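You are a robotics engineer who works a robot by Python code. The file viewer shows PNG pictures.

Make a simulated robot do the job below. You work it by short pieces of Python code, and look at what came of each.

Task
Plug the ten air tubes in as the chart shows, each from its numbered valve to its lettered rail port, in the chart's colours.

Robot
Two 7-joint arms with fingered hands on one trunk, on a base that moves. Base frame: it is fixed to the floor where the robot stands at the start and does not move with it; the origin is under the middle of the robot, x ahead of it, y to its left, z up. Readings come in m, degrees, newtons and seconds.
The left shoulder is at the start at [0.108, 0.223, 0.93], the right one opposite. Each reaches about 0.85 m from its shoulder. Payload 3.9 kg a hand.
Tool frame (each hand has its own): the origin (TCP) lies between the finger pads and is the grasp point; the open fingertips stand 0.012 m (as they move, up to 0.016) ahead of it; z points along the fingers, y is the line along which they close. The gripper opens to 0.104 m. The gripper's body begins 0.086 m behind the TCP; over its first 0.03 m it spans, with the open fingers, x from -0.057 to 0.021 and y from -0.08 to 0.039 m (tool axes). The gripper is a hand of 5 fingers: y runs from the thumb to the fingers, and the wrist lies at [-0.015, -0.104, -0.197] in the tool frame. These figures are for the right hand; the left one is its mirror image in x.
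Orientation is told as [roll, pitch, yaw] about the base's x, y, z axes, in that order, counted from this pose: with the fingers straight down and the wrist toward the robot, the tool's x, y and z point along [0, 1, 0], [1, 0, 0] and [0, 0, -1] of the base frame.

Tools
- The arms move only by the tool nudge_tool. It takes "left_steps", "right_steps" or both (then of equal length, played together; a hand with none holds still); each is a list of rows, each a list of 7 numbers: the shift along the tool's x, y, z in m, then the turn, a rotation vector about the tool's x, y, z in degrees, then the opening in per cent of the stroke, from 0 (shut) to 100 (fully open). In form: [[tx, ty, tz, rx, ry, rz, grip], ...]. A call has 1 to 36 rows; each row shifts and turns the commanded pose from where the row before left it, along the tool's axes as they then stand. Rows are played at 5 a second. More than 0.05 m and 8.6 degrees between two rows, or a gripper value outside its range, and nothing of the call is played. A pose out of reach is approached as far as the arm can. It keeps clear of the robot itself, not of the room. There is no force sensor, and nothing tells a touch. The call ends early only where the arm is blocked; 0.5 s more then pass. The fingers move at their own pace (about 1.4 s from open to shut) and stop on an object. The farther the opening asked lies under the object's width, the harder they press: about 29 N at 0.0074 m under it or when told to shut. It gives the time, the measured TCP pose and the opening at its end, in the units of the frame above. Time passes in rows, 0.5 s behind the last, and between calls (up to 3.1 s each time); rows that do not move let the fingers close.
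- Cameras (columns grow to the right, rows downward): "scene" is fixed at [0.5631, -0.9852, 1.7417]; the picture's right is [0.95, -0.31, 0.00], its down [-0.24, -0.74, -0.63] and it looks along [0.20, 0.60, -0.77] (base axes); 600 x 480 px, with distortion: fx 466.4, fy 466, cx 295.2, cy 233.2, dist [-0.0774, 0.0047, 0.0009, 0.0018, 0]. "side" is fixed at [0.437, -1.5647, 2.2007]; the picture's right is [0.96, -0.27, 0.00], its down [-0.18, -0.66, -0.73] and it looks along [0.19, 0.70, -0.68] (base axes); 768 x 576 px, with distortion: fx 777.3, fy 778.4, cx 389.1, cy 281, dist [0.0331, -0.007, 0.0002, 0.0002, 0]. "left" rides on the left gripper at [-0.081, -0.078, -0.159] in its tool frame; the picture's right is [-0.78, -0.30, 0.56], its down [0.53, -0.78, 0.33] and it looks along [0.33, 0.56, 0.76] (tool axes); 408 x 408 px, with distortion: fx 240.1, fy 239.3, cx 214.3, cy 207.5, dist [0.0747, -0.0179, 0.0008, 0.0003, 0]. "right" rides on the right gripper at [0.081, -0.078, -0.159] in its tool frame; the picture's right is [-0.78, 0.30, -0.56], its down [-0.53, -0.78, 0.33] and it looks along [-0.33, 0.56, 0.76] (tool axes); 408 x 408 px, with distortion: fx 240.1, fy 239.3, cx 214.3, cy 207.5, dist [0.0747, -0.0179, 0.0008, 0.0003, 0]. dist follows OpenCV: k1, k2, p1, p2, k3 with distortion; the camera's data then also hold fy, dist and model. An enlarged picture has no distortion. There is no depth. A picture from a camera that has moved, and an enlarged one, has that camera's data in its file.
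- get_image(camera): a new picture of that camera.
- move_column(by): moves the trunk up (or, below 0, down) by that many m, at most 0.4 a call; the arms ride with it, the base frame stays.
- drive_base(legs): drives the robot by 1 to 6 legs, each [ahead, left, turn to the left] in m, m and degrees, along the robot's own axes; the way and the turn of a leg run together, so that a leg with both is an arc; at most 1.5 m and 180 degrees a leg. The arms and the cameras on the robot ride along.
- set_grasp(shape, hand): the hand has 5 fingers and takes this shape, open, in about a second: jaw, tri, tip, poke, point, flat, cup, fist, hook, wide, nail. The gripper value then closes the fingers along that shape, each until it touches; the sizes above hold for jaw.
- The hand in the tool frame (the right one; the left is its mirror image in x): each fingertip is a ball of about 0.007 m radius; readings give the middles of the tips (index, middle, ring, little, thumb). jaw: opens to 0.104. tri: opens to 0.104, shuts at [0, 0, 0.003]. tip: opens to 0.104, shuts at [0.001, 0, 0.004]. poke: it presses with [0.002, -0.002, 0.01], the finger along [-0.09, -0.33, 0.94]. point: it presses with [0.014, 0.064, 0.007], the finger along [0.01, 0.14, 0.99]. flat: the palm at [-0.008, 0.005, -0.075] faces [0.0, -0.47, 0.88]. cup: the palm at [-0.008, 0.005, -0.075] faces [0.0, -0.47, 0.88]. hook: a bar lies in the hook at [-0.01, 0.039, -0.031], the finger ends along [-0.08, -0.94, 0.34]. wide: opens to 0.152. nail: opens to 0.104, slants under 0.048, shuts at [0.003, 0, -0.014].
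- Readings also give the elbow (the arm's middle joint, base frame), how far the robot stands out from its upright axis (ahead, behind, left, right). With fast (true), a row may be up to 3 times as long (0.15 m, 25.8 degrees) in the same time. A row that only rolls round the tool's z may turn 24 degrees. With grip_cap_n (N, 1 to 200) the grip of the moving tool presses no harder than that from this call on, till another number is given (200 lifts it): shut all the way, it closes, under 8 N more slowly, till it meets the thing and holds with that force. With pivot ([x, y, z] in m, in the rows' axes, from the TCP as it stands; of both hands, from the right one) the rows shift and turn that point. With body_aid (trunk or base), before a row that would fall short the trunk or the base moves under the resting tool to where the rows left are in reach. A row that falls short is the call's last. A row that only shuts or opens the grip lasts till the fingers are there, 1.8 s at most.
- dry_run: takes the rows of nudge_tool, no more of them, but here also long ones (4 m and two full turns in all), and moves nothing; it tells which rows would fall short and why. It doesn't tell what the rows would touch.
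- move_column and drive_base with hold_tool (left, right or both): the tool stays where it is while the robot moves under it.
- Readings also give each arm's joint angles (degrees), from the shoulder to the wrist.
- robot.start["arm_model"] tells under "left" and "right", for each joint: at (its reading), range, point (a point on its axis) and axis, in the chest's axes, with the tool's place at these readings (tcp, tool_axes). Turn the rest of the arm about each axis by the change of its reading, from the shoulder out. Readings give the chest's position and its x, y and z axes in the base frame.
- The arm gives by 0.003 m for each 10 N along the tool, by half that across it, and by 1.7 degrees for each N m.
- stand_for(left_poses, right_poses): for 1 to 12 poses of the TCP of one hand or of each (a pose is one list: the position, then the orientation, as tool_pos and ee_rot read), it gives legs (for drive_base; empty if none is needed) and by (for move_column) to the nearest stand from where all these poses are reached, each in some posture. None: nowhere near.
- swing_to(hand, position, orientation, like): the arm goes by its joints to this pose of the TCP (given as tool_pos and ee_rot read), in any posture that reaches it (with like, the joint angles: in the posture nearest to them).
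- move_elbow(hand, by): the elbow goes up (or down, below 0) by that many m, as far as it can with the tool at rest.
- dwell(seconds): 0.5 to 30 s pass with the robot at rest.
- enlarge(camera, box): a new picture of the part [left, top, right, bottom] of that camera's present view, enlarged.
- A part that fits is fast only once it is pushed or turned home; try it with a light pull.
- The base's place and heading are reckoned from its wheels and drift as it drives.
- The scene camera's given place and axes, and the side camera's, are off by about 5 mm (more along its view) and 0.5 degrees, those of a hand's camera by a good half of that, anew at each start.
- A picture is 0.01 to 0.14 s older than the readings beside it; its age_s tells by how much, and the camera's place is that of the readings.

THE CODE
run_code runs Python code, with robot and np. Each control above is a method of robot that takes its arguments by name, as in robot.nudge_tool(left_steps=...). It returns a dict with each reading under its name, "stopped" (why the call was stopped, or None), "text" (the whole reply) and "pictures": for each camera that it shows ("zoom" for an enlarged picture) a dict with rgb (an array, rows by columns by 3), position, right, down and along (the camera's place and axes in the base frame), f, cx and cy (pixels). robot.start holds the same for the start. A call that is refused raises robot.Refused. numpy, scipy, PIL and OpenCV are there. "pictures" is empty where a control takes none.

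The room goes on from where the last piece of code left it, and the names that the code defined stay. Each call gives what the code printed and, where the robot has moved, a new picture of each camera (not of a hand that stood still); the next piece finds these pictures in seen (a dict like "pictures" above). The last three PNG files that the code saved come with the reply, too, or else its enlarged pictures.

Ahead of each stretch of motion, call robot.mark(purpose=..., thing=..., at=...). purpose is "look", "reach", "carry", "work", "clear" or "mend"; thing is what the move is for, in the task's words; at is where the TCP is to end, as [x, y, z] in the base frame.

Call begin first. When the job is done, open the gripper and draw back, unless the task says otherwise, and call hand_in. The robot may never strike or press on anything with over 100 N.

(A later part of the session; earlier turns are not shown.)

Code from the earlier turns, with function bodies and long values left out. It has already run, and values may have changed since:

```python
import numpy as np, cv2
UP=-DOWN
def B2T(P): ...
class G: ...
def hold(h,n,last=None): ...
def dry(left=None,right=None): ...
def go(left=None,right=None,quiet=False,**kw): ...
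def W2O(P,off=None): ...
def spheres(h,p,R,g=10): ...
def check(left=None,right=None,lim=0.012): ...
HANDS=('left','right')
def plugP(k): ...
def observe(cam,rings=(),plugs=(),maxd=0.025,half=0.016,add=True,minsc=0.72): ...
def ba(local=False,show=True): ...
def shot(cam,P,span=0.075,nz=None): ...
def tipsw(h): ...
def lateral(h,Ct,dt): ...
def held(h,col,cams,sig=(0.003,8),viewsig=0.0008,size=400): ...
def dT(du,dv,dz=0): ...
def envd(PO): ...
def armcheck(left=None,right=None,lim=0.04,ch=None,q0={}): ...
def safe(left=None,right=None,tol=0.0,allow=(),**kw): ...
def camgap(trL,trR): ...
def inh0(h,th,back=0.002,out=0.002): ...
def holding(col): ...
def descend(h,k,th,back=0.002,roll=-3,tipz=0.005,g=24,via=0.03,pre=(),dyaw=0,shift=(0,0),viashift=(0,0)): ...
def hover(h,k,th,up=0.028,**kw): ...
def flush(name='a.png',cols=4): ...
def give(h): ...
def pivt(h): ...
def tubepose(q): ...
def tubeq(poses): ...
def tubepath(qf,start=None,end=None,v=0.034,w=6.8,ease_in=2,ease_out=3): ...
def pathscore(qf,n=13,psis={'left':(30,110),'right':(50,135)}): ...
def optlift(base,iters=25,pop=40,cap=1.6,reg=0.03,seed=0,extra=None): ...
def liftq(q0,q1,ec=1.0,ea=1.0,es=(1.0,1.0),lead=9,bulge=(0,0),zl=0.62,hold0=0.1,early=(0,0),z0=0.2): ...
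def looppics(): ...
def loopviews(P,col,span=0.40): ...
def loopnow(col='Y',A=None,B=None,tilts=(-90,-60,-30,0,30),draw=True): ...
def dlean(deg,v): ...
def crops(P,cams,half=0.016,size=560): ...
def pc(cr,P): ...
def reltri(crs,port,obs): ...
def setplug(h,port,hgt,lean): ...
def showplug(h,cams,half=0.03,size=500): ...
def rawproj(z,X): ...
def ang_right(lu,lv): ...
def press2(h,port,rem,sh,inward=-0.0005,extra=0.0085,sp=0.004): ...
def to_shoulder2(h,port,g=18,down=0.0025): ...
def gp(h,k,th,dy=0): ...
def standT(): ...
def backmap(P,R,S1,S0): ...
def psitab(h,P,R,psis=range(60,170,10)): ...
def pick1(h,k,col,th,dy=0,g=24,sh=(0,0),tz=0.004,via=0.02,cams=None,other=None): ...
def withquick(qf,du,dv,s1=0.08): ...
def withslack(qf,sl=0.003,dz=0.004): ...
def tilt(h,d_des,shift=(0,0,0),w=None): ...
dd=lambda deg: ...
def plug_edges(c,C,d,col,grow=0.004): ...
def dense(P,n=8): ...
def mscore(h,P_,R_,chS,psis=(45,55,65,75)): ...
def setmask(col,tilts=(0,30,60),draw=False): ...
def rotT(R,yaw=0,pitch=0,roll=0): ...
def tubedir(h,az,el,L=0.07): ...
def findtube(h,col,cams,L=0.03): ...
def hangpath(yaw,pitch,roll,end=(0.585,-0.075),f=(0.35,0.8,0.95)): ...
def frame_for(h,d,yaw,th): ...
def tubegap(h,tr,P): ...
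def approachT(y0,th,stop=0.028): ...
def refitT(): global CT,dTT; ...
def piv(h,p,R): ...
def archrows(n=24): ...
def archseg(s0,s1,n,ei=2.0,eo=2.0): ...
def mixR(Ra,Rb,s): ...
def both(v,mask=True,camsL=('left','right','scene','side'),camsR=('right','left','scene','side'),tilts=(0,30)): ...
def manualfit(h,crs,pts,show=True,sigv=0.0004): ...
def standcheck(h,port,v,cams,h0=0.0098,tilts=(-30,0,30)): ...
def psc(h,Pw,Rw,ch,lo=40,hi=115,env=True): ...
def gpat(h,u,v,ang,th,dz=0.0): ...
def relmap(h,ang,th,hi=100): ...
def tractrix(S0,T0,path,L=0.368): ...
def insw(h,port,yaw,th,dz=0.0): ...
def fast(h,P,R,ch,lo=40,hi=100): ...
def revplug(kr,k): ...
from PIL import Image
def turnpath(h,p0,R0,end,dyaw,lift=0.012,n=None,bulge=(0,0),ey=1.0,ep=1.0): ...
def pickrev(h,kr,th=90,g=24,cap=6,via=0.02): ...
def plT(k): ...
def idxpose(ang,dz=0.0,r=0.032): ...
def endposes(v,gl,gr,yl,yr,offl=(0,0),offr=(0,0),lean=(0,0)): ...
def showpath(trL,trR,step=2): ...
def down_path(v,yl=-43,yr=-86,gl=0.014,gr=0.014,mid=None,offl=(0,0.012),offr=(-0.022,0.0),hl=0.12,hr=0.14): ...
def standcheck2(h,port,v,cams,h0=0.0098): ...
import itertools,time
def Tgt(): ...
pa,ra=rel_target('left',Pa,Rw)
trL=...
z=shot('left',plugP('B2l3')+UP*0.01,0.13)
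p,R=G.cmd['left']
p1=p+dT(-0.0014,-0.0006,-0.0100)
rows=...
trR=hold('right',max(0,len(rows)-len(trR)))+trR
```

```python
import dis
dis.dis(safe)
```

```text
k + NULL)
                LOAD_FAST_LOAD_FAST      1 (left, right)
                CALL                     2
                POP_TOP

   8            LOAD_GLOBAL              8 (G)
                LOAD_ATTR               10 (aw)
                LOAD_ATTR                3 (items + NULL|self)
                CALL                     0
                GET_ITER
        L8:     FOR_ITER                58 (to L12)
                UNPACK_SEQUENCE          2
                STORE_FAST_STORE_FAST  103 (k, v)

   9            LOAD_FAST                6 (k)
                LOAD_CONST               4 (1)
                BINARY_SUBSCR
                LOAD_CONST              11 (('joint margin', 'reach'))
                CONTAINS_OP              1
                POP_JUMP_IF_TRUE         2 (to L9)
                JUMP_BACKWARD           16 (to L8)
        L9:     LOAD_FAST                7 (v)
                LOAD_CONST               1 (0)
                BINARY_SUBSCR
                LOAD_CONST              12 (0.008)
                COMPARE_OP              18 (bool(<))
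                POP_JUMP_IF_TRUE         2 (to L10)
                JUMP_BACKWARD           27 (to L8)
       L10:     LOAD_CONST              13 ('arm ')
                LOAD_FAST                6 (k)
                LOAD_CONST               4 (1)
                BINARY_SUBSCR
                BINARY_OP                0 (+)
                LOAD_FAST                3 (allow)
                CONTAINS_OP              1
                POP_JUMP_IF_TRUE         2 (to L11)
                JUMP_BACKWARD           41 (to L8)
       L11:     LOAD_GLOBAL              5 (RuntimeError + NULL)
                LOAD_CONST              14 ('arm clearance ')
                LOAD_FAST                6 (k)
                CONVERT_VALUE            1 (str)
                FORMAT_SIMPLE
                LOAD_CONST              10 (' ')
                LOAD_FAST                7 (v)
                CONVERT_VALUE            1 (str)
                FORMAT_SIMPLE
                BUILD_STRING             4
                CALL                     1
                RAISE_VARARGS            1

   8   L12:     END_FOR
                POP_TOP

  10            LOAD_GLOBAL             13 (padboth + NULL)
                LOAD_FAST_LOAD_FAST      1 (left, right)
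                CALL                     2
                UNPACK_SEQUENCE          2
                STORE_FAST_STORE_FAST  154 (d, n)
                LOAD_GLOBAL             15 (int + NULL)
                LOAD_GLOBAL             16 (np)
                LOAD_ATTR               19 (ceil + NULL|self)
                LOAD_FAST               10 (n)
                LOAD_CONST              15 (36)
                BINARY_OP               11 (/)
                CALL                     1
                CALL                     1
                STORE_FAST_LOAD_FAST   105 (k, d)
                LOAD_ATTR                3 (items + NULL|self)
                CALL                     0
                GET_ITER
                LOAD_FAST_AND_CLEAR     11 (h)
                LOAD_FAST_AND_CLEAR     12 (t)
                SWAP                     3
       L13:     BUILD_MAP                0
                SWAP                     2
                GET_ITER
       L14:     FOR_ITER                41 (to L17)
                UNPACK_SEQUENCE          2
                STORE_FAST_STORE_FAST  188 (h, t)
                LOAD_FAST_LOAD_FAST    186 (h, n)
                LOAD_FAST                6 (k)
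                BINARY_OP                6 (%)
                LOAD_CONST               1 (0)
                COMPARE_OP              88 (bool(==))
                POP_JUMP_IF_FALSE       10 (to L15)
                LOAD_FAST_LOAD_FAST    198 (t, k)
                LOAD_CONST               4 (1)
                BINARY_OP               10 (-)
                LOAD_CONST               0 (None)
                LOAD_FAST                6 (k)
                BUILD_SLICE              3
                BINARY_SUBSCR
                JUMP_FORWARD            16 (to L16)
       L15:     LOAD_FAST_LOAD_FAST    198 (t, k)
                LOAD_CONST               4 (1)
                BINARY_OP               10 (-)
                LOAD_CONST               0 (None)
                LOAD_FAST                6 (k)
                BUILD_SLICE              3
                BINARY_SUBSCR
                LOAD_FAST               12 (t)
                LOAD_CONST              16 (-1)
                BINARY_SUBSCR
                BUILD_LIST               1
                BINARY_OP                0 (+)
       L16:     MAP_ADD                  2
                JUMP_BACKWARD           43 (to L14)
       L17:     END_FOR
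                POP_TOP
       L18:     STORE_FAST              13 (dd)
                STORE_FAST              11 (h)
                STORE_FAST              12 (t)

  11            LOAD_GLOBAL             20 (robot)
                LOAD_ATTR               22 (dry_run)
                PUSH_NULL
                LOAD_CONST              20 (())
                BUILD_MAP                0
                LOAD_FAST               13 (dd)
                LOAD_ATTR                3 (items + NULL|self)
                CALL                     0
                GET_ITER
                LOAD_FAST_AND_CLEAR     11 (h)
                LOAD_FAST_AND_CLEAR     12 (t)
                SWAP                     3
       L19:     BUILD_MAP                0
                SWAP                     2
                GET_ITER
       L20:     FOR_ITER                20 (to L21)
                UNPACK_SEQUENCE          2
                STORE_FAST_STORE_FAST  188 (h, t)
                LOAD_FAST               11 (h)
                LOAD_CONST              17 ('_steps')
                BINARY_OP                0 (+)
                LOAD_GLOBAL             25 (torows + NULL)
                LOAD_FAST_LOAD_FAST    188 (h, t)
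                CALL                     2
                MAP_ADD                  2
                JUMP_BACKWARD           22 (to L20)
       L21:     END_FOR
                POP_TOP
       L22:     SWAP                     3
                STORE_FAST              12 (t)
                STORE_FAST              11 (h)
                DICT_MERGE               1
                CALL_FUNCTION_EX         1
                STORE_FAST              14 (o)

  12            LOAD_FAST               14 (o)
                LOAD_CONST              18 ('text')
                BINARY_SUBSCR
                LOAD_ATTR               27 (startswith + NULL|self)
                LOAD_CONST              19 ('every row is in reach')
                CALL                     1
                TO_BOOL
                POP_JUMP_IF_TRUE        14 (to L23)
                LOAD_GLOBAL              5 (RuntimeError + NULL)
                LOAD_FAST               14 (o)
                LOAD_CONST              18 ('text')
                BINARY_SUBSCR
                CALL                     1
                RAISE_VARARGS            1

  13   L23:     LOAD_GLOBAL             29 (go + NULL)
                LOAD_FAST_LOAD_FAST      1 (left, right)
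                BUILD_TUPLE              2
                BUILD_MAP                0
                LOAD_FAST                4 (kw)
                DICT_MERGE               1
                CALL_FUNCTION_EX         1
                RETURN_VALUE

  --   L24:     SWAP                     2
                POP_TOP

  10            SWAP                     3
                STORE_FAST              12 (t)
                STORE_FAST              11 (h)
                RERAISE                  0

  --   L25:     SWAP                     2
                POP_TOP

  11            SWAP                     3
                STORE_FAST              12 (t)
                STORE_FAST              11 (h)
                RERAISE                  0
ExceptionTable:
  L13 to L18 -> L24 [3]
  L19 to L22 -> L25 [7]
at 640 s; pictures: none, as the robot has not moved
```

```python
trR[-1]=(trR[-1][0]+UP*0.0007,trR[-1][1],trR[-1][2])
safe(rows,trR,allow=('rail',),grip_cap_n=7)
for h,k in (('left','B2l3'),('right','B2r3')):
    print(h,[((B2T(x)-B2T(plugP(k)))*1000).round(1) for x in tipsw(h)],'give %.1f'%(give(h)*1000))
G.ims=[]; inh0('left',60,0.001); held('left','B',('left','side'),sig=(0.003,5),size=500); lateral('left',*G.inh['left']); held('right','B',('right','side'),sig=(0.003,5),size=500); lateral('right',*G.inh['right']); flush('a.png',2)
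```

```text
check(7 rows): left table ttip -2.7mm@6; left rail ipip 7.9mm@1; right table ttip -4.7mm@6; both hands cam/cam 29.5mm@5; left table idip 9.2mm@6; right table idip 8.0mm@6
Traceback (most recent call last):
  File "code411", line 2, in <module>
    safe(rows,trR,allow=('rail',),grip_cap_n=7)
    ~~~~^^^^^^^^^^^^^^^^^^^^^^^^^^^^^^^^^^^^^^^
RuntimeError: clearance ('right', 'table', 'tips') (np.float64(-0.004687920255096339), 6, 'ttip')
at 640 s; pictures: none, as the robot has not moved
```

```python
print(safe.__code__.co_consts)
print([ (i.opname,i.argrepr) for i in dis.get_instructions(safe)][:75])
```

```text
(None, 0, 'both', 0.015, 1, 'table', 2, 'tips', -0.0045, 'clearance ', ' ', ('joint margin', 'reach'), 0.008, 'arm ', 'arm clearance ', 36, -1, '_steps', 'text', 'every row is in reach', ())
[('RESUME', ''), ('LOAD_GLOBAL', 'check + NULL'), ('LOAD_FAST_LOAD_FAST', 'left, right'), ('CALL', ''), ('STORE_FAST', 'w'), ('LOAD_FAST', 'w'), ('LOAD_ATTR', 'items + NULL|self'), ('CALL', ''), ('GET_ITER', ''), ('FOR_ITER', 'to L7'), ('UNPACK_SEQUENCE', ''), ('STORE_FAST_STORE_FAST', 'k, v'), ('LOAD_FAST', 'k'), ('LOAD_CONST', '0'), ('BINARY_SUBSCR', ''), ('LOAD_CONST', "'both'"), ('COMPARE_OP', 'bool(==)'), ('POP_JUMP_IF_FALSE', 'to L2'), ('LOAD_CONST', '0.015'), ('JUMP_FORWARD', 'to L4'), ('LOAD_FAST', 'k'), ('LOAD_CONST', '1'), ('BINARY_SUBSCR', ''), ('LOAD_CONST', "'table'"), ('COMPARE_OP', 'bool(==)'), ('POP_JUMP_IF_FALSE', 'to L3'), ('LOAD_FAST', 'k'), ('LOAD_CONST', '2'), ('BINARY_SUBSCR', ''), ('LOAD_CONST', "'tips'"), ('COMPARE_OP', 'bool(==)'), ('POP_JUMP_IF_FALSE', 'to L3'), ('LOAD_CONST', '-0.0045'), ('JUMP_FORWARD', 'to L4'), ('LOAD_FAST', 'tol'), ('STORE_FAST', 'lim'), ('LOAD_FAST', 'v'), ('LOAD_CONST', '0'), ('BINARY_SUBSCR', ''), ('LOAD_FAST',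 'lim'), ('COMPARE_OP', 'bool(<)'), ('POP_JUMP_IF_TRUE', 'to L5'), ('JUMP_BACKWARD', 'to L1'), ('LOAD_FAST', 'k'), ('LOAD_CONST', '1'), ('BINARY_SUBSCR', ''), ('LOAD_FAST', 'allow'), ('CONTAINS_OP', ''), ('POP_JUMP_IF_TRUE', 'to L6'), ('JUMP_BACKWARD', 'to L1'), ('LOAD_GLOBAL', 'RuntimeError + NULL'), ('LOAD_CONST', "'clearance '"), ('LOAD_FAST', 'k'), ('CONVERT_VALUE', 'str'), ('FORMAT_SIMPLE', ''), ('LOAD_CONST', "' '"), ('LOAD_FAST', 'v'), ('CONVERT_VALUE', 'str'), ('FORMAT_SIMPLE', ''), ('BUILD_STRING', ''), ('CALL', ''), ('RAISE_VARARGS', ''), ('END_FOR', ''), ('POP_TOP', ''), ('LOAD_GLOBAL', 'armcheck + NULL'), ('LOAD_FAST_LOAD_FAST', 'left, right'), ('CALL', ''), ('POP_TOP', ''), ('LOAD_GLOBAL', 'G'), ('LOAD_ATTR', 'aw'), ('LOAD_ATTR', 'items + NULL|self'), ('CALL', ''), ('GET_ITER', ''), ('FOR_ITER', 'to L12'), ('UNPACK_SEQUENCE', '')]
at 640 s; pictures: none, as the robot has not moved
```

```python
trR[-1]=(trR[-1][0]+UP*0.0004,trR[-1][1],trR[-1][2])
safe(rows,trR,allow=('rail',),grip_cap_n=7)
for h,k in (('left','B2l3'),('right','B2r3')):
    print(h,[((B2T(x)-B2T(plugP(k)))*1000).round(1) for x in tipsw(h)],'give %.1f'%(give(h)*1000))
G.ims=[]; inh0('left',60,0.001); held('left','B',('left','side'),sig=(0.003,5),size=500); lateral('left',*G.inh['left']); held('right','B',('right','side'),sig=(0.003,5),size=500); lateral('right',*G.inh['right']); flush('a.png',2)
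```

```text
check(7 rows): left table ttip -2.7mm@6; left rail ipip 7.9mm@1; right table ttip -4.4mm@5; both hands cam/cam 29.5mm@5; left table idip 9.2mm@6; right table idip 8.4mm@5
arms: left joint margin 6@0; both arms 29@5 | left end q [  83   -5 -121   83   74 -106  126] elb [ 0.47 -0.14  1.19] | right end q [ 71  37 -96  73  43 -30  13] elb [ 0.04 -0.53  1.15]
left T [ 0.4249 -0.2412  0.8616] err mm [-0.4  3.1  3.5] deg 0.20 open 0.0187 q [  77   -2 -114   84   66 -113  124] elb [ 0.48 -0.11  1.16]
right T [ 0.4424 -0.6218  0.8637] err mm [-1.4  1.8  6.9] deg 0.31 open 0.0269 q [ 71  38 -96  74  43 -30  13] elb [ 0.04 -0.53  1.15]
left [array([2.4, 0.5, 1.6]), array([-20.9,   2.6,   2.3])] give 3.6
right [array([17.5,  4.1,  3. ]), array([-21.3,   1.2,   3.6])] give 6.9
left in hand [-2.4 -1.6  1.8] theta 60.2 side -2.3 dirT [-0.045  0.999  0.002] sd [0.7 1.9 1.4 1.5 1.2] shift [[0.9, 0.3], [0.3, -1.0]] [117, 41]
  plug against the tips: outward 0.5, along -2.6, across -1.3 mm
right in hand [-0.9  2.1  7.5] theta 64.3 side -3.2 dirT [-0.024 -1.     0.004] sd [0.6 0.7 0.8 0.7 0.9] shift [[0.3, 0.1], [-0.4, -0.3]] [194, 88]
  plug against the tips: outward 3.4, along 2.3, across 2.7 mm
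at 643 s; pictures: scene, right, left, side, a.png
```

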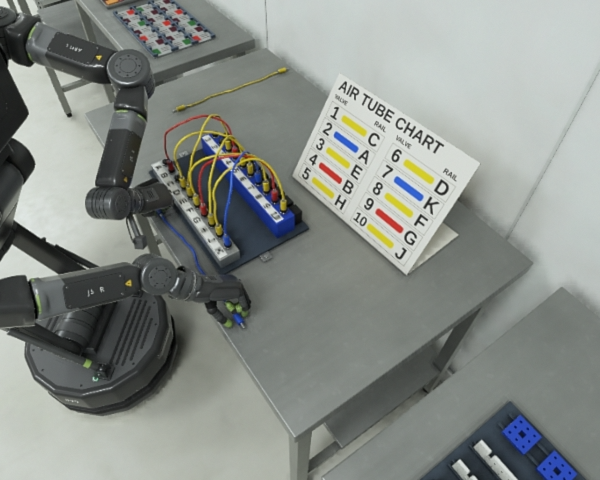

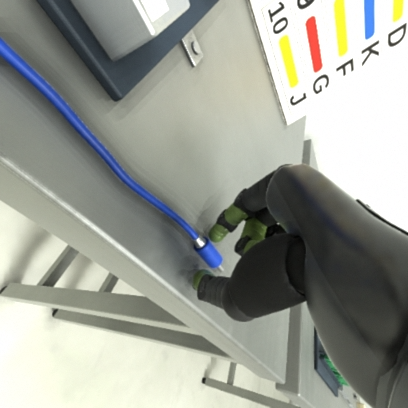

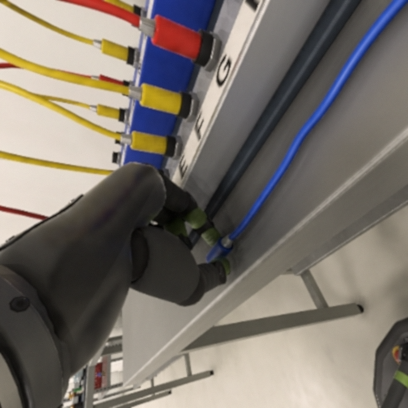

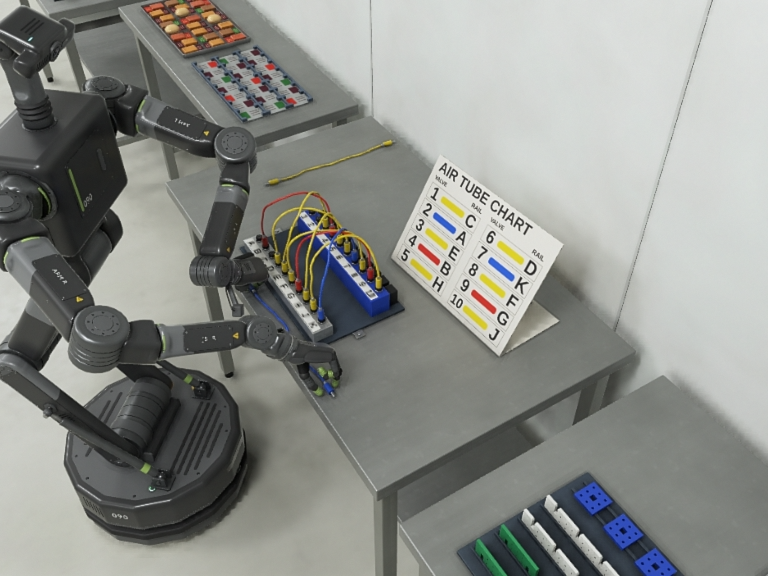

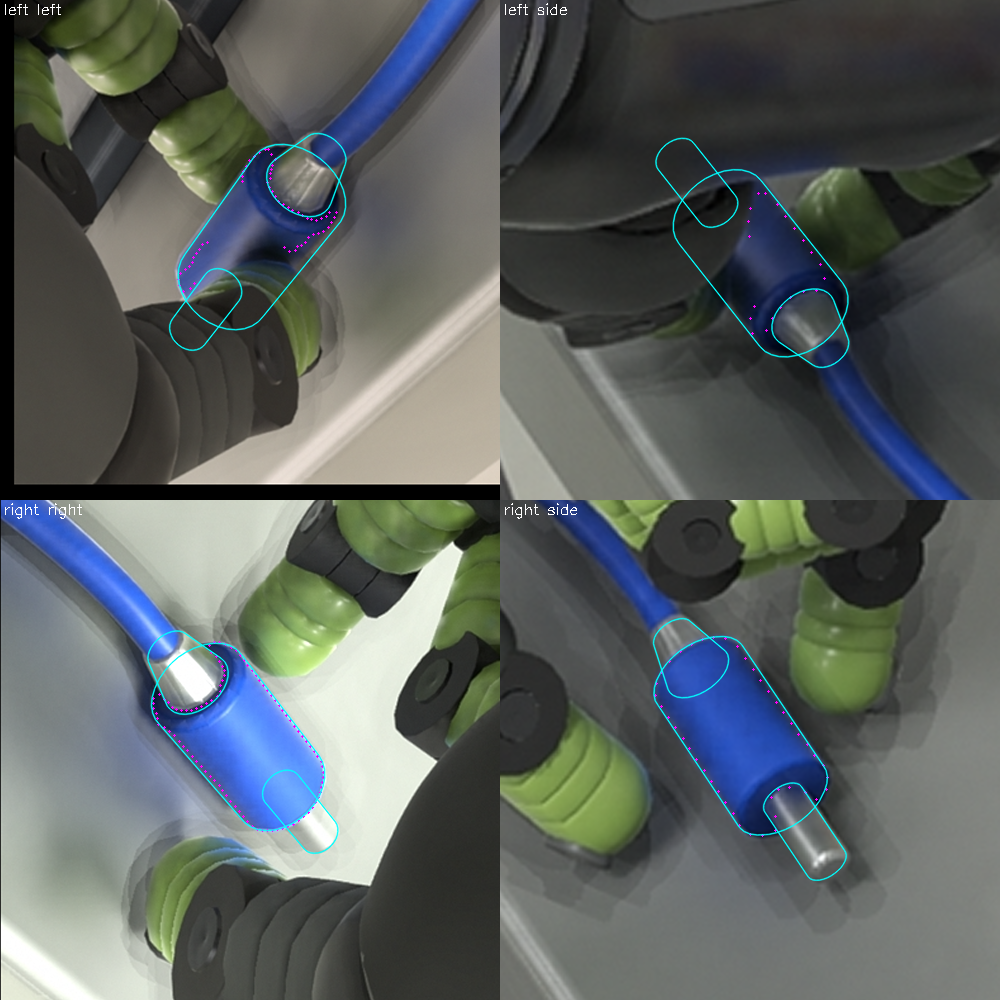

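```python
print(G.r['left_fingertips'][0],G.r['left_fingertips'][4])
p,R=G.cmd['right']; s=R[:,1]*0.0015+UP*0.0015+dT(0,-0.001)
pl,Rl=G.cmd['left']
go([(pl,Rl,0)]*4,[(p+s*0.6,R,0)]+[(p+s,R,0)]*3,grip_cap_n=7)
G.ims=[]
held('left','B',('left','side'),sig=(0.002,4),size=500); lateral('left',*G.inh['left']); held('right','B',('right','side','scene'),sig=(0.003,5),size=500); lateral('right',*G.inh['right']); flush('a.png',3)
for h in HANDS: ft=np.array(G.r[h+'_fingertips']); print(h,ft[0],ft[4],np.linalg.norm(ft[0]-ft[4]).round(4))
```

```text
[-0.0012, 0.0114, 0.003] [0.0016, -0.0119, 0.0024]
left T [ 0.4251 -0.2411  0.8617] err mm [-0.3  3.2  3.5] deg 0.16 open 0.0153 q [  77   -2 -114   84   66 -113  124] elb [ 0.48 -0.11  1.16]
right T [ 0.4448 -0.6235  0.862 ] err mm [-0.3  1.4  3.6] deg 0.45 open 0.0084 q [ 71  37 -96  74  43 -30  12] elb [ 0.05 -0.53  1.15]
left in hand [-2.7 -2.1  0.7] theta 60.1 side -2.7 dirT [-0.051  0.999  0.001] sd [0.6 1.5 1.1 1.4 1.1] shift [[0.7, 0.0], [0.0, -0.8]] [109, 42]
  plug against the tips: outward -0.1, along -2.8, across -1.7 mm
right in hand [ 1.  -0.6  6. ] theta 63.4 side 1.0 dirT [ 0.054 -0.999 -0.009] sd [0.5 0.6 0.7 0.7 0.9] shift [[-0.1, 0.3], [0.2, -0.1], [0.2, -0.2]] [189, 73, 77]
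  plug against the tips: outward 2.9, along -0.3, across 0.2 mm
left [-0.0012  0.0114  0.003 ] [ 0.0005 -0.0122  0.0015] 0.0237
right [0.0005 0.0104 0.0036] [-0.0018 -0.0121  0.0034] 0.0226
at 645 s; pictures: scene, right, side, a.png
```

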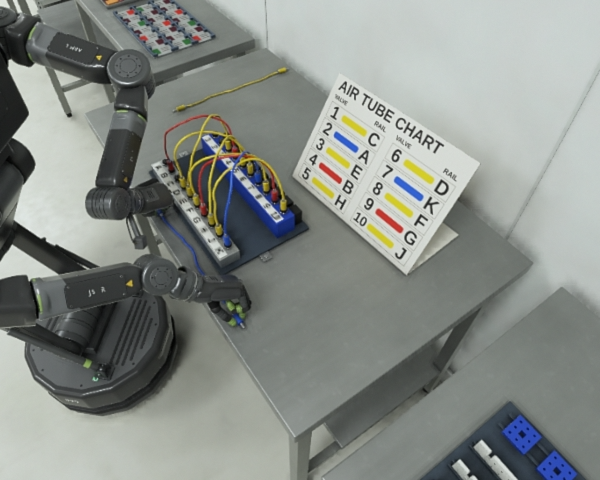

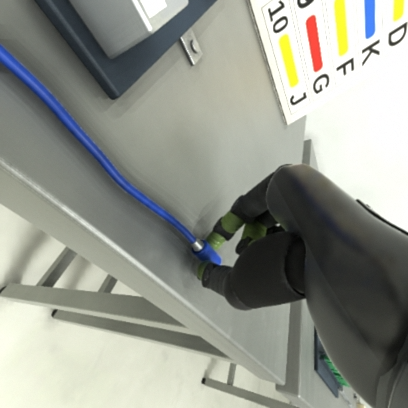

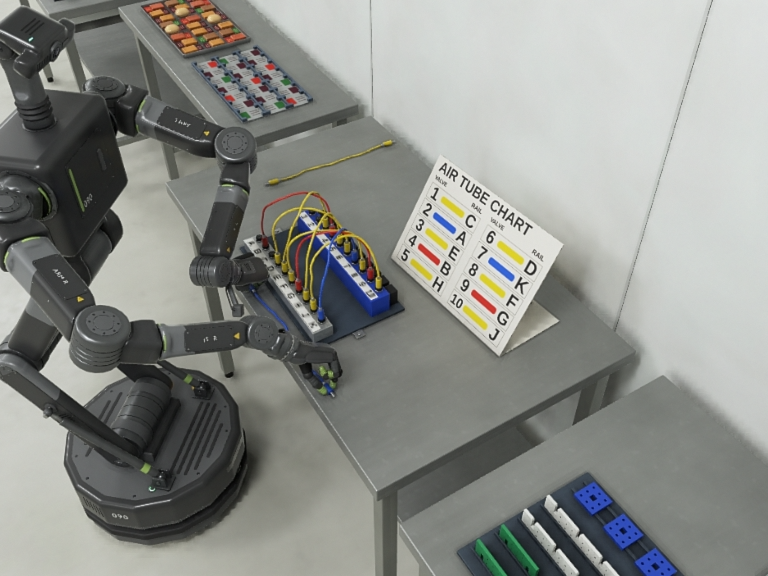

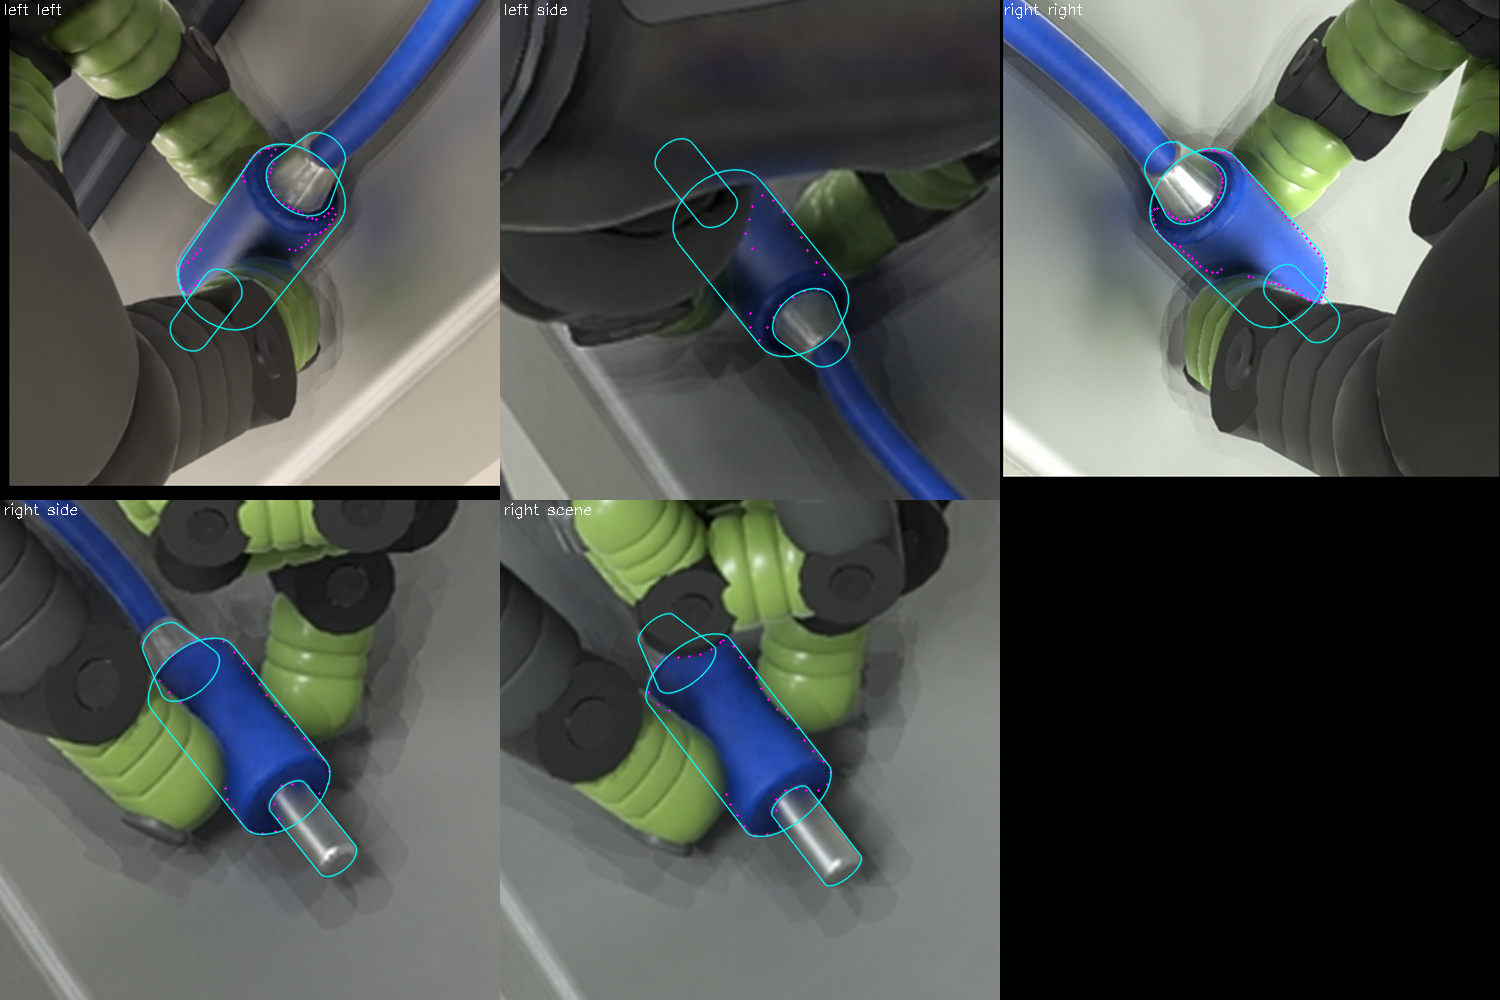

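```python
pl,Rl=G.cmd['left']; pr,Rr=G.cmd['right']
robot.mark(purpose='carry',thing='blue tube for 2-A',at=[float(x) for x in pl+UP*0.008])
go([(pl+UP*z,Rl,0) for z in (0.002,0.003,0.0045,0.008)],[(pr+UP*z,Rr,0) for z in (0.001,0.002,0.0035,0.007)],grip_cap_n=7)
G.ims=[]
held('left','B',('left','side'),sig=(0.002,4),size=500); lateral('left',*G.inh['left']); held('right','B',('right','side'),sig=(0.002,4),size=500); lateral('right',*G.inh['right']); flush('a.png',2)
for h in HANDS: ft=np.array(G.r[h+'_fingertips']); print(h,ft[0],ft[4],np.linalg.norm(ft[0]-ft[4]).round(4))
```

```text
left T [ 0.4252 -0.2427  0.8654] err mm [ 0.3  1.7 -0.7] deg 0.13 open 0.0128 q [  78   -1 -113   85   67 -114  124] elb [ 0.49 -0.11  1.17]
right T [ 0.4465 -0.6228  0.8672] err mm [1.  2.5 1.8] deg 0.48 open 0.0081 q [ 72  38 -96  75  44 -31  12] elb [ 0.04 -0.53  1.16]
left in hand [-3.7 -1.8  1.7] theta 60.1 side -4.0 dirT [-0.074  0.997 -0.003] sd [0.6 1.5 1.1 1.2 1.2] shift [[-0.7, 0.4], [0.3, 0.6]] [114, 45]
  plug against the tips: outward 0.0, along -3.2, across -1.5 mm
right in hand [ 1.7 -1.2  5.9] theta 63.6 side -2.0 dirT [ 0.003 -1.    -0.011] sd [0.6 0.7 0.8 0.9 1. ] shift [[-0.2, 0.6], [0.5, -0.6]] [186, 79]
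  plug against the tips: outward 3.3, along -0.5, across -1.2 mm
left [-0.001   0.013   0.0047] [-0.0006 -0.0136  0.002 ] 0.0267
right [0.001  0.0116 0.0037] [-0.0014 -0.0116  0.0027] 0.0233
at 647 s; pictures: scene, right, left, side, a.png
```

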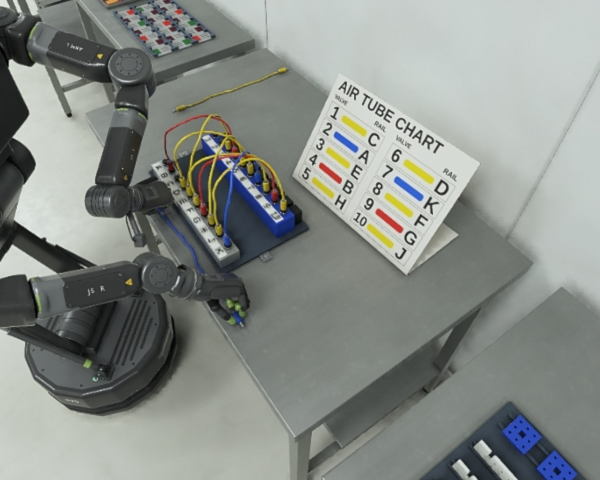

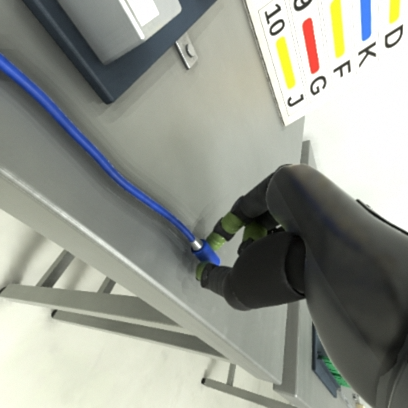

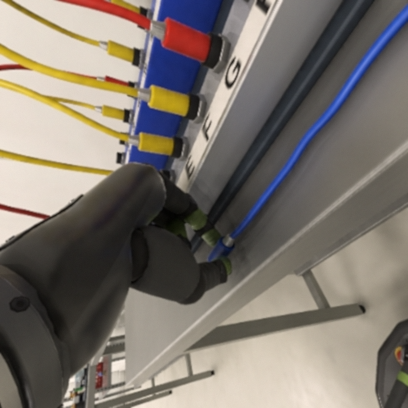

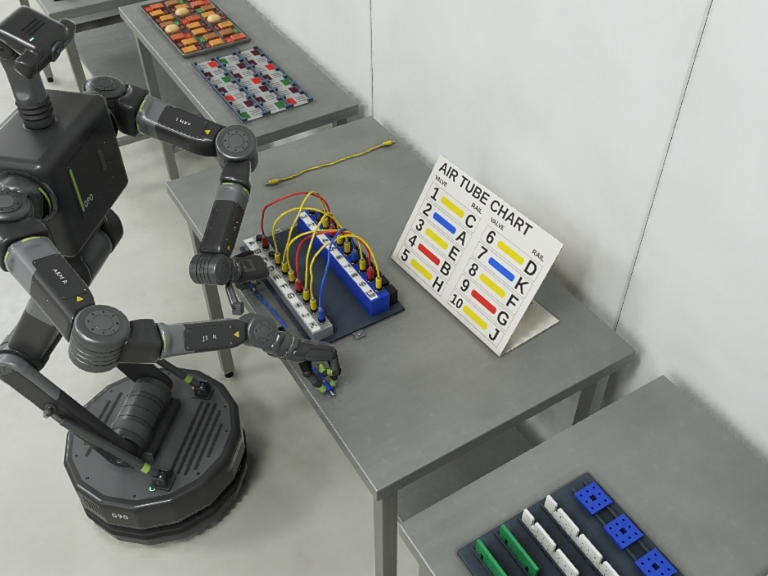

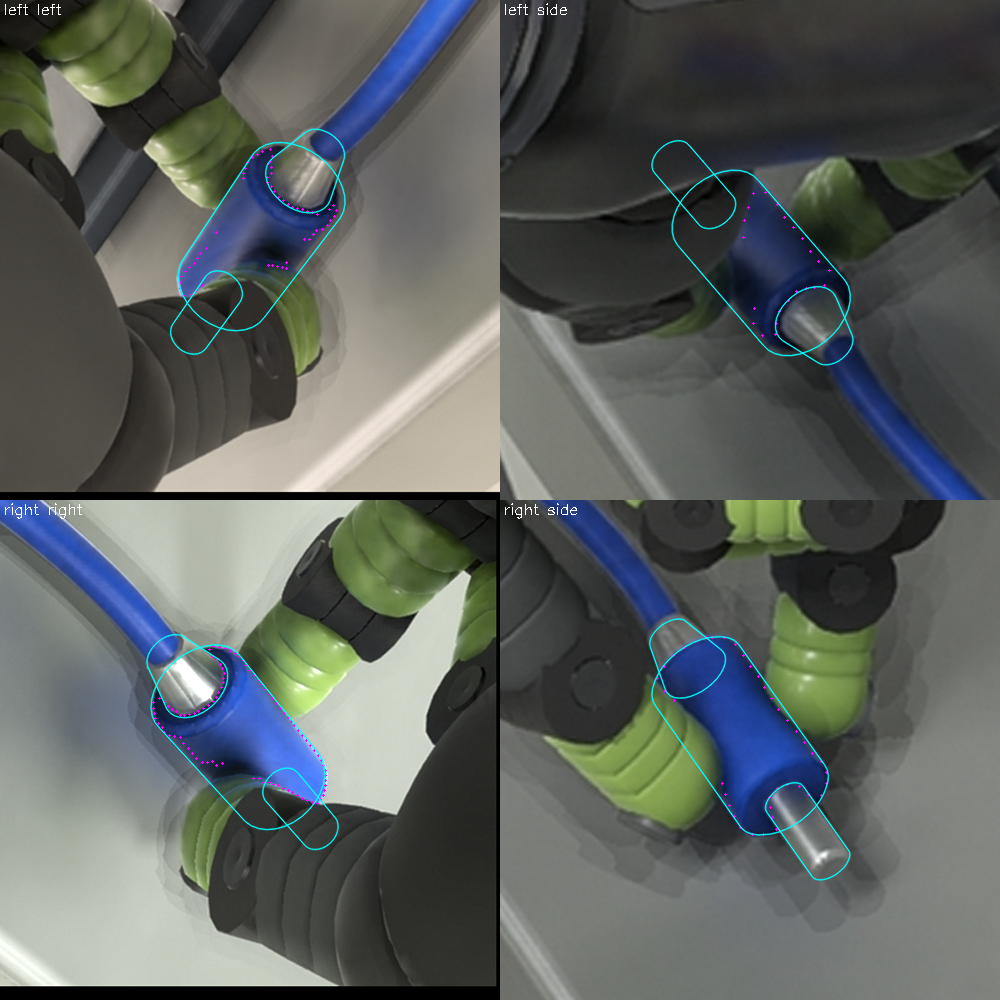

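```python
v='2'
E=endposes(v,0.11,0.125,-48,-72,(0,0.025),(-0.012,0.015))
now=[G.cmd[h] for h in HANDS]; q0=tubeq(now); q1=tubeq(E); print(q0.round(3)); print(q1.round(3))
for ec,ea,bul in ((1.0,1.0,(0,0)),(1.0,1.3,(-0.04,0.0)),(1.0,1.0,(-0.03,0.03))):
    qf=liftq(q0,q1,ec=ec,ea=ea,es=(1,1),lead=8,zl=0.55,hold0=0.15,z0=0.1,bulge=bul)
    trL,trR=tubepath(qf,now,E); print(ec,ea,bul,len(trL))
    camgap(trL,trR); check(trL,trR); armcheck(trL,trR); print(pathscore(qf).T.round(1))
showpath(trL,trR); dry(trL,trR)
```

```text
[  0.539  -0.297   0.861 109.401   0.342   0.003   0.114   0.635  -3.043   2.983]
[  0.585   0.045   1.075   8.147   0.17    0.007  90.     90.    -51.47  -27.47 ]
1.0 1.0 (0, 0) 24
[37, 58, 88, 118, 137, 153, 169, 184, 198, 212, 225, 238, 252, 263, 273, 259, 243, 228, 210, 193, 174, 159, 150, 146]
check(24 rows): left table ttip 5.9mm@0; left rail ipip 10.6mm@0; right table ttip 5.2mm@0; both hands cam/cam 37.0mm@0; left rail itip 0.6mm@4; left ports idip 4.9mm@5; left ports itip 11.0mm@5; left arches palm1 -14.0mm@6
arms: left joint margin 6@17; both arms 37@0 | left end q [ 111   73 -136   90    7   37  141] elb [0.55 0.26 1.27] | right end q [  63   -6  -99  117   -8 -106  159] elb [ 0.21 -0.38  1.09]
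[[0.7 1.  1.1 1.3 0.7 0.6 0.7 1.1 1.6 2.  2.5 3.  3.4]
 [3.9 3.4 3.9 4.1 3.3 2.7 2.  1.5 1.  0.6 0.5 0.8 1.1]]
1.0 1.3 (-0.04, 0.0) 24
[37, 58, 88, 118, 143, 161, 178, 193, 207, 220, 235, 249, 261, 271, 262, 246, 231, 217, 202, 185, 170, 157, 148, 146]
check(24 rows): left table ttip 5.9mm@0; left rail ipip 10.6mm@0; right table ttip 5.2mm@0; both hands cam/cam 37.0mm@0; left arches idip -0.0mm@9; left arches itip -2.0mm@9
arms: left joint margin -2@10; both arms 37@0; right joint margin 5@17 | left end q [ 111   73 -136   90    7   37  141] elb [0.55 0.26 1.27] | right end q [  63   -6  -99  117   -8 -106  159] elb [ 0.21 -0.38  1.09]
[[ 0.7  1.   1.   1.   0.5  0.  -0.1  0.1  0.5  1.1  1.7  2.4  3.1]
 [ 3.9  3.4  3.7  4.4  3.7  3.   2.4  1.7  1.1  0.6  0.3  0.5  1.1]]
1.0 1.0 (-0.03, 0.03) 24
[37, 58, 88, 118, 137, 153, 169, 182, 196, 209, 222, 234, 247, 259, 269, 263, 248, 231, 214, 194, 176, 159, 150, 146]
check(24 rows): left table ttip 5.9mm@0; left rail ipip 10.6mm@0; right table ttip 5.2mm@0; both hands cam/cam 37.0mm@0; left rail itip 4.9mm@4; left arches rpip -4.3mm@6; left arches ttip -4.7mm@9
arms: left joint margin 1@10; both arms 37@0; right joint margin 3@17 | left end q [ 65  77 -79  90 158 -39 -18] elb [0.54 0.28 1.21] | right end q [  63   -6  -99  117   -8 -106  159] elb [ 0.21 -0.38  1.09]
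[[0.7 1.  1.1 1.  0.4 0.1 0.2 0.6 1.1 1.6 2.2 2.7 3.2]
 [3.9 3.4 4.1 3.7 2.9 2.1 1.4 0.9 0.4 0.2 0.3 0.6 1. ]]
0 [ 0.42  -0.278  0.864] az  94 pit  2 [ 0.431 -0.619  0.861] az -90 pit  2 span 0.342
2 [ 0.42  -0.278  0.873] az  94 pit 14 [ 0.431 -0.619  0.87 ] az -90 pit 14 span 0.341
4 [ 0.441 -0.257  0.904] az  88 pit 24 [ 0.417 -0.592  0.9  ] az -96 pit 25 span 0.335
6 [ 0.473 -0.227  0.95 ] az  78 pit 31 [ 0.396 -0.546  0.946] az-105 pit 32 span 0.328
8 [ 0.502 -0.205  1.   ] az  69 pit 38 [ 0.379 -0.5    0.995] az-114 pit 38 span 0.320
10 [ 0.529 -0.188  1.045] az  60 pit 44 [ 0.368 -0.451  1.04 ] az-123 pit 45 span 0.309
12 [ 0.558 -0.175  1.074] az  49 pit 51 [ 0.362 -0.395  1.069] az-133 pit 52 span 0.294
14 [ 0.587 -0.167  1.077] az  37 pit 60 [ 0.367 -0.329  1.072] az-144 pit 60 span 0.274
16 [ 0.611 -0.163  1.078] az  25 pit 68 [ 0.384 -0.266  1.072] az-156 pit 68 span 0.250
18 [ 0.631 -0.16   1.078] az  13 pit 76 [ 0.413 -0.209  1.072] az-168 pit 76 span 0.224
20 [ 0.648 -0.156  1.078] az   0 pit 84 [ 0.454 -0.156  1.071] az-180 pit 84 span 0.194
22 [ 0.656 -0.151  1.078] az  -8 pit 89 [ 0.485 -0.126  1.071] az 172 pit 89 span 0.173
23 [ 0.657 -0.15   1.078] az 155 pit 90 [ 0.49  -0.122  1.071] az  96 pit 90 span 0.170
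dry(24 rows): every row is in reach
left fingertips at the last pose, as now bent (base frame): [[0.681, 0.053, 1.056], [0.693, 0.109, 1.075], [0.701, 0.123, 1.065], [0.705, 0.132, 1.057], [0.66, 0.068, 1.054]]
right fingertips at the last pose, as now bent (base frame): [[0.506, 0.024, 1.055], [0.452, 0.004, 1.072], [0.439, -0.002, 1.06], [0.43, -0.008, 1.052], [0.49, 0.043, 1.052]]
at 647 s; pictures: scene, side
```

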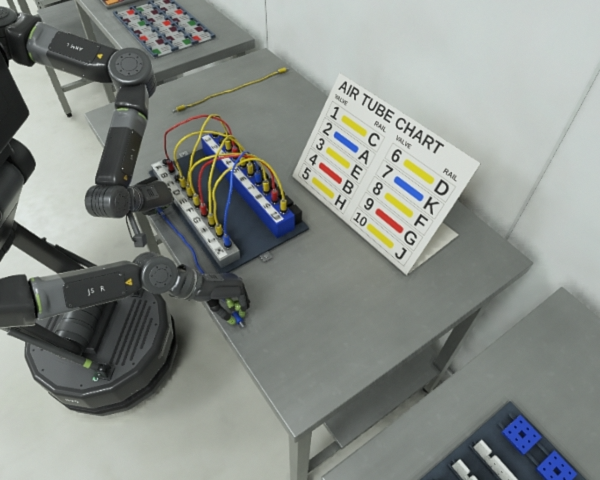

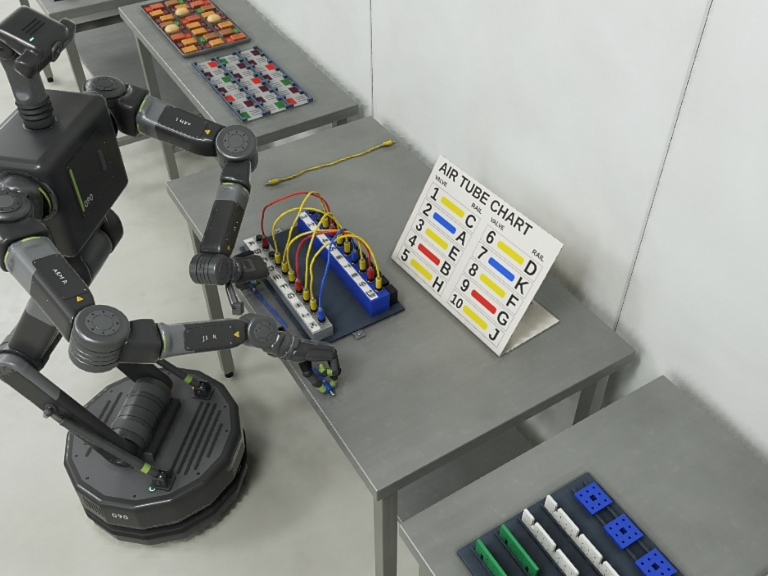

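```python
ARC=np.vstack([W2O(x) for k in G.arch for x in G.arch[k][::2]])
def tubecurve(P,n=15):
    A=P[0][0]+P[0][1]@pivt('left'); B=P[1][0]+P[1][1]@pivt('right'); da=-P[0][1]@G.inh['left'][1]; db=-P[1][1]@G.inh['right'][1]
    t=np.linspace(0,1,n)[:,None]; k=0.12
    return (1-t)**3*A+3*(1-t)**2*t*(A+da*k)+3*(1-t)*t**2*(B+db*k)+t**3*B, A+(B-A)*t
def clearq(qf,S=np.linspace(0.06,1,18)):
    out=[]
    for s in S:
        P=tubepose(qf(s)); m=1
        for h,(p,R) in zip(HANDS,P):
            A,r=spheres(h,p,R,8); C=p+R@G.inh[h][0]; d=R@G.inh[h][1]; A=np.vstack([A,C+d*0.024,C]); r=np.r_[r,0.003,0.007]
            e=envd(A); m=min(m,min((e[k]-r).min() for k in e if k!='table'))
        cv,chd=tubecurve(P); m2=np.linalg.norm(np.vstack([cv,chd])[:,None]-ARC[None],axis=2).min()-0.005
        out.append((m,m2))
    return np.array(out)
E=endposes(v,0.125,0.13,-48,-72,(0,0.025),(-0.012,0.015)); q1=tubeq(E)
b0_=liftq(q0,q1,ec=1.0,ea=1.0,es=(1,1),lead=8,zl=0.42,hold0=0.3,z0=0.05)
def base1(s):
    q=b0_(s); q[2]+=0.025*np.exp(-((s-0.55)/0.22)**2)*min(1,(1-s)/0.2,s/0.3); return q
print((clearq(base1)*1000).round(0).T); print(pathscore(base1).T.round(1))
def extra(qf):
    c=clearq(qf,np.linspace(0.08,0.96,12)); return 60*min(0,c[:,0].min()-0.014)+60*min(0,c[:,1].min()-0.02)
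t0=time.time(); qf,bx=optlift(base1,iters=14,pop=30,cap=1.5,extra=extra); print(time.time()-t0,bx[0],bx[1].round(1))
print((clearq(qf)*1000).round(0).T); print(pathscore(qf).T.round(1))
trL,trR=tubepath(qf,now,E); print(len(trL)); showpath(trL,trR); camgap(trL,trR); check(trL,trR); armcheck(trL,trR); dry(trL,trR)
```

```text
[[12. 21. 38. 50. 65. 58. 50. 34. 15. 10. 16. 20. 28. 36. 39. 45. 50. 54.]
 [91. 75. 70. 70. 74. 80. 71. 62. 54. 45. 38. 33. 27. 22. 19. 25. 41. 65.]]
[[0.7 0.9 0.8 0.6 0.6 0.5 0.3 0.4 0.9 1.4 2.1 2.6 3.2]
 [3.9 3.5 3.5 3.2 3.7 3.7 3.3 2.4 1.6 0.9 0.6 0.7 1.2]]
33.38854742050171 1.0552694203524378 [ 0.1 -0.4  0.1 -0.5  0.4 -0.  -0.8 -0.2  0.1 -0.1  0.9  0.2  0.2  0.5]
[[12. 20. 38. 45. 57. 55. 43. 39. 20. 16. 26. 37. 46. 51. 54. 56. 47. 54.]
 [91. 77. 75. 76. 82. 83. 71. 61. 57. 53. 49. 43. 35. 29. 25. 31. 45. 65.]]
[[0.7 1.  1.1 1.3 1.1 0.8 0.9 1.2 1.6 2.2 2.6 3.  3.4]
 [3.9 3.7 3.9 4.1 4.1 3.3 2.6 1.9 1.4 1.  0.8 0.8 1.2]]
27
0 [ 0.42  -0.278  0.864] az  94 pit  2 [ 0.431 -0.619  0.861] az -90 pit  2 span 0.342
2 [ 0.42  -0.279  0.88 ] az  94 pit 14 [ 0.43  -0.619  0.876] az -90 pit 14 span 0.341
4 [ 0.421 -0.285  0.942] az  92 pit 23 [ 0.418 -0.622  0.937] az -92 pit 23 span 0.336
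6 [ 0.422 -0.292  1.009] az  89 pit 30 [ 0.406 -0.622  1.004] az -95 pit 30 span 0.330
8 [ 0.444 -0.285  1.07 ] az  83 pit 36 [ 0.396 -0.605  1.062] az-100 pit 36 span 0.323
10 [ 0.489 -0.264  1.109] az  72 pit 42 [ 0.386 -0.56   1.1  ] az-111 pit 42 span 0.313
12 [ 0.54  -0.241  1.122] az  60 pit 49 [ 0.384 -0.496  1.11 ] az-123 pit 49 span 0.300
14 [ 0.582 -0.222  1.126] az  49 pit 56 [ 0.391 -0.432  1.11 ] az-133 pit 56 span 0.284
16 [ 0.615 -0.207  1.124] az  39 pit 62 [ 0.404 -0.371  1.105] az-143 pit 62 span 0.268
18 [ 0.639 -0.193  1.117] az  29 pit 68 [ 0.419 -0.311  1.096] az-152 pit 68 span 0.250
20 [ 0.655 -0.181  1.108] az  18 pit 74 [ 0.437 -0.251  1.088] az-162 pit 74 span 0.230
22 [ 0.662 -0.169  1.1  ] az   6 pit 81 [ 0.459 -0.189  1.08 ] az-174 pit 81 span 0.205
24 [ 0.659 -0.155  1.095] az  -5 pit 88 [ 0.481 -0.138  1.077] az 175 pit 88 span 0.180
26 [ 0.657 -0.15   1.093] az 155 pit 90 [ 0.49  -0.122  1.076] az  96 pit 90 span 0.170
26 [ 0.657 -0.15   1.093] az 155 pit 90 [ 0.49  -0.122  1.076] az  96 pit 90 span 0.170
[36, 58, 88, 112, 131, 148, 163, 176, 189, 200, 215, 230, 245, 258, 270, 279, 272, 261, 248, 235, 221, 205, 189, 172, 158, 150, 146]
check(27 rows): left table ttip 6.0mm@0; left rail ipip 10.6mm@0; right table ttip 5.1mm@0; both hands cam/cam 37.0mm@0
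arms: left joint margin 6@23; both arms 37@0 | left end q [ 71  78 -83  91 158 -39 -16] elb [0.54 0.29 1.22] | right end q [  65   -6  -99  118   -7 -107  160] elb [ 0.22 -0.38  1.1 ]
dry(27 rows): every row is in reach
left fingertips at the last pose, as now bent (base frame): [[0.681, 0.053, 1.071], [0.694, 0.109, 1.09], [0.701, 0.123, 1.08], [0.705, 0.132, 1.072], [0.661, 0.068, 1.069]]
right fingertips at the last pose, as now bent (base frame): [[0.506, 0.024, 1.059], [0.452, 0.003, 1.077], [0.439, -0.003, 1.064], [0.43, -0.008, 1.057], [0.49, 0.043, 1.057]]
at 647 s; pictures: scene, side
```

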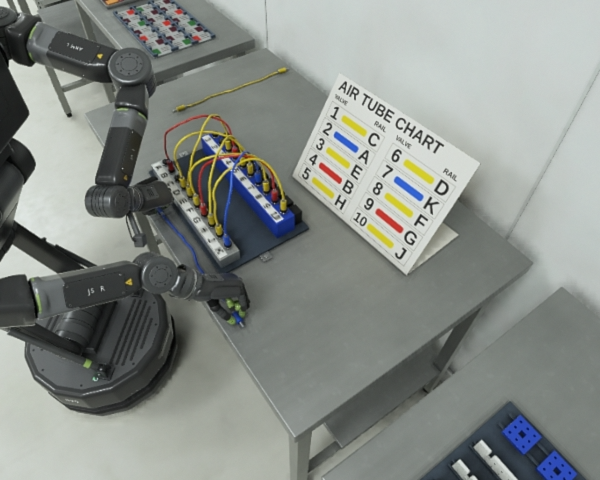

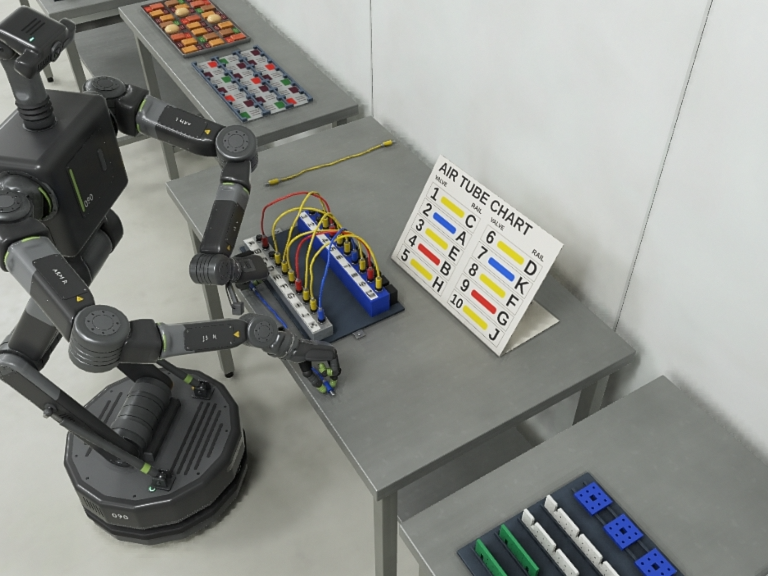

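```python
qf0=qf
def qfz(s):
    q=qf0(s); q[2]+=0.008*np.exp(-((s-0.58)/0.2)**2)*min(1,(1-s)/0.2,s/0.3); return q
trL,trR=tubepath(qfz,now,E); print(len(trL))
robot.mark(purpose='carry',thing='blue tube for 2-A',at=[float(x) for x in E[0][0]])
safe(trL[:11],trR[:11],allow=(),grip_cap_n=7)
G.ims=[]; G.tubemask=None; print(holding('B')); flush('a.png',3); P=loopnow('B',tilts=(-90,-60,-30,0,30,60,90))
```

```text
27
check(11 rows): left table ttip 6.0mm@0; left rail ipip 10.6mm@0; right table ttip 5.1mm@0; both hands cam/cam 37.0mm@0
arms: left joint margin 7@0; both arms 37@0 | left end q [ 111   40 -104  130   60  -87  119] elb [0.58 0.09 1.33] | right end q [ 88  54 -81  92  90 -54  21] elb [-0.05 -0.55  1.24]
left T [ 0.501  -0.2335  1.1011] err mm [ 1.2 -0.   0.1] deg 0.21 open 0.0099 q [ 110   40 -103  131   59  -88  119] elb [0.58 0.1  1.33]
right T [ 0.3925 -0.563   1.0958] err mm [-0.1  1.9 -0. ] deg 0.22 open 0.0076 q [ 96  55 -92  93  93 -49  23] elb [-0.04 -0.55  1.26]
left in hand [-3.3  0.4  5.5] theta 73.5 side -2.7 dirT [ 0.279  0.835 -0.474] sd [0.5 0.9 0.9 0.8 1.4] shift [[0.9, 0.2], [0.3, -0.4], [-0.3, -0.8]] [131, 38, 34]
  plug against the tips: outward 2.5, along -2.0, across 0.3 mm
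right in hand [ 1.  -1.5  6.1] theta 67.4 side 0.3 dirT [-0.246 -0.751 -0.612] sd [1.2 0.9 1.9 1.7 1.2] shift [[-0.0, -0.0], [0.0, 0.0], [0.0, 0.0]] [159, 0, 0]
  plug against the tips: outward 3.2, along 0.4, across -1.7 mm
True
costs [37, 50, 34, 34, 144, 151, 166] apex [ 0.406 -0.457  1.157] tilt to the right -15
at 650 s; pictures: scene, right, left, side, a.png, b.png
```

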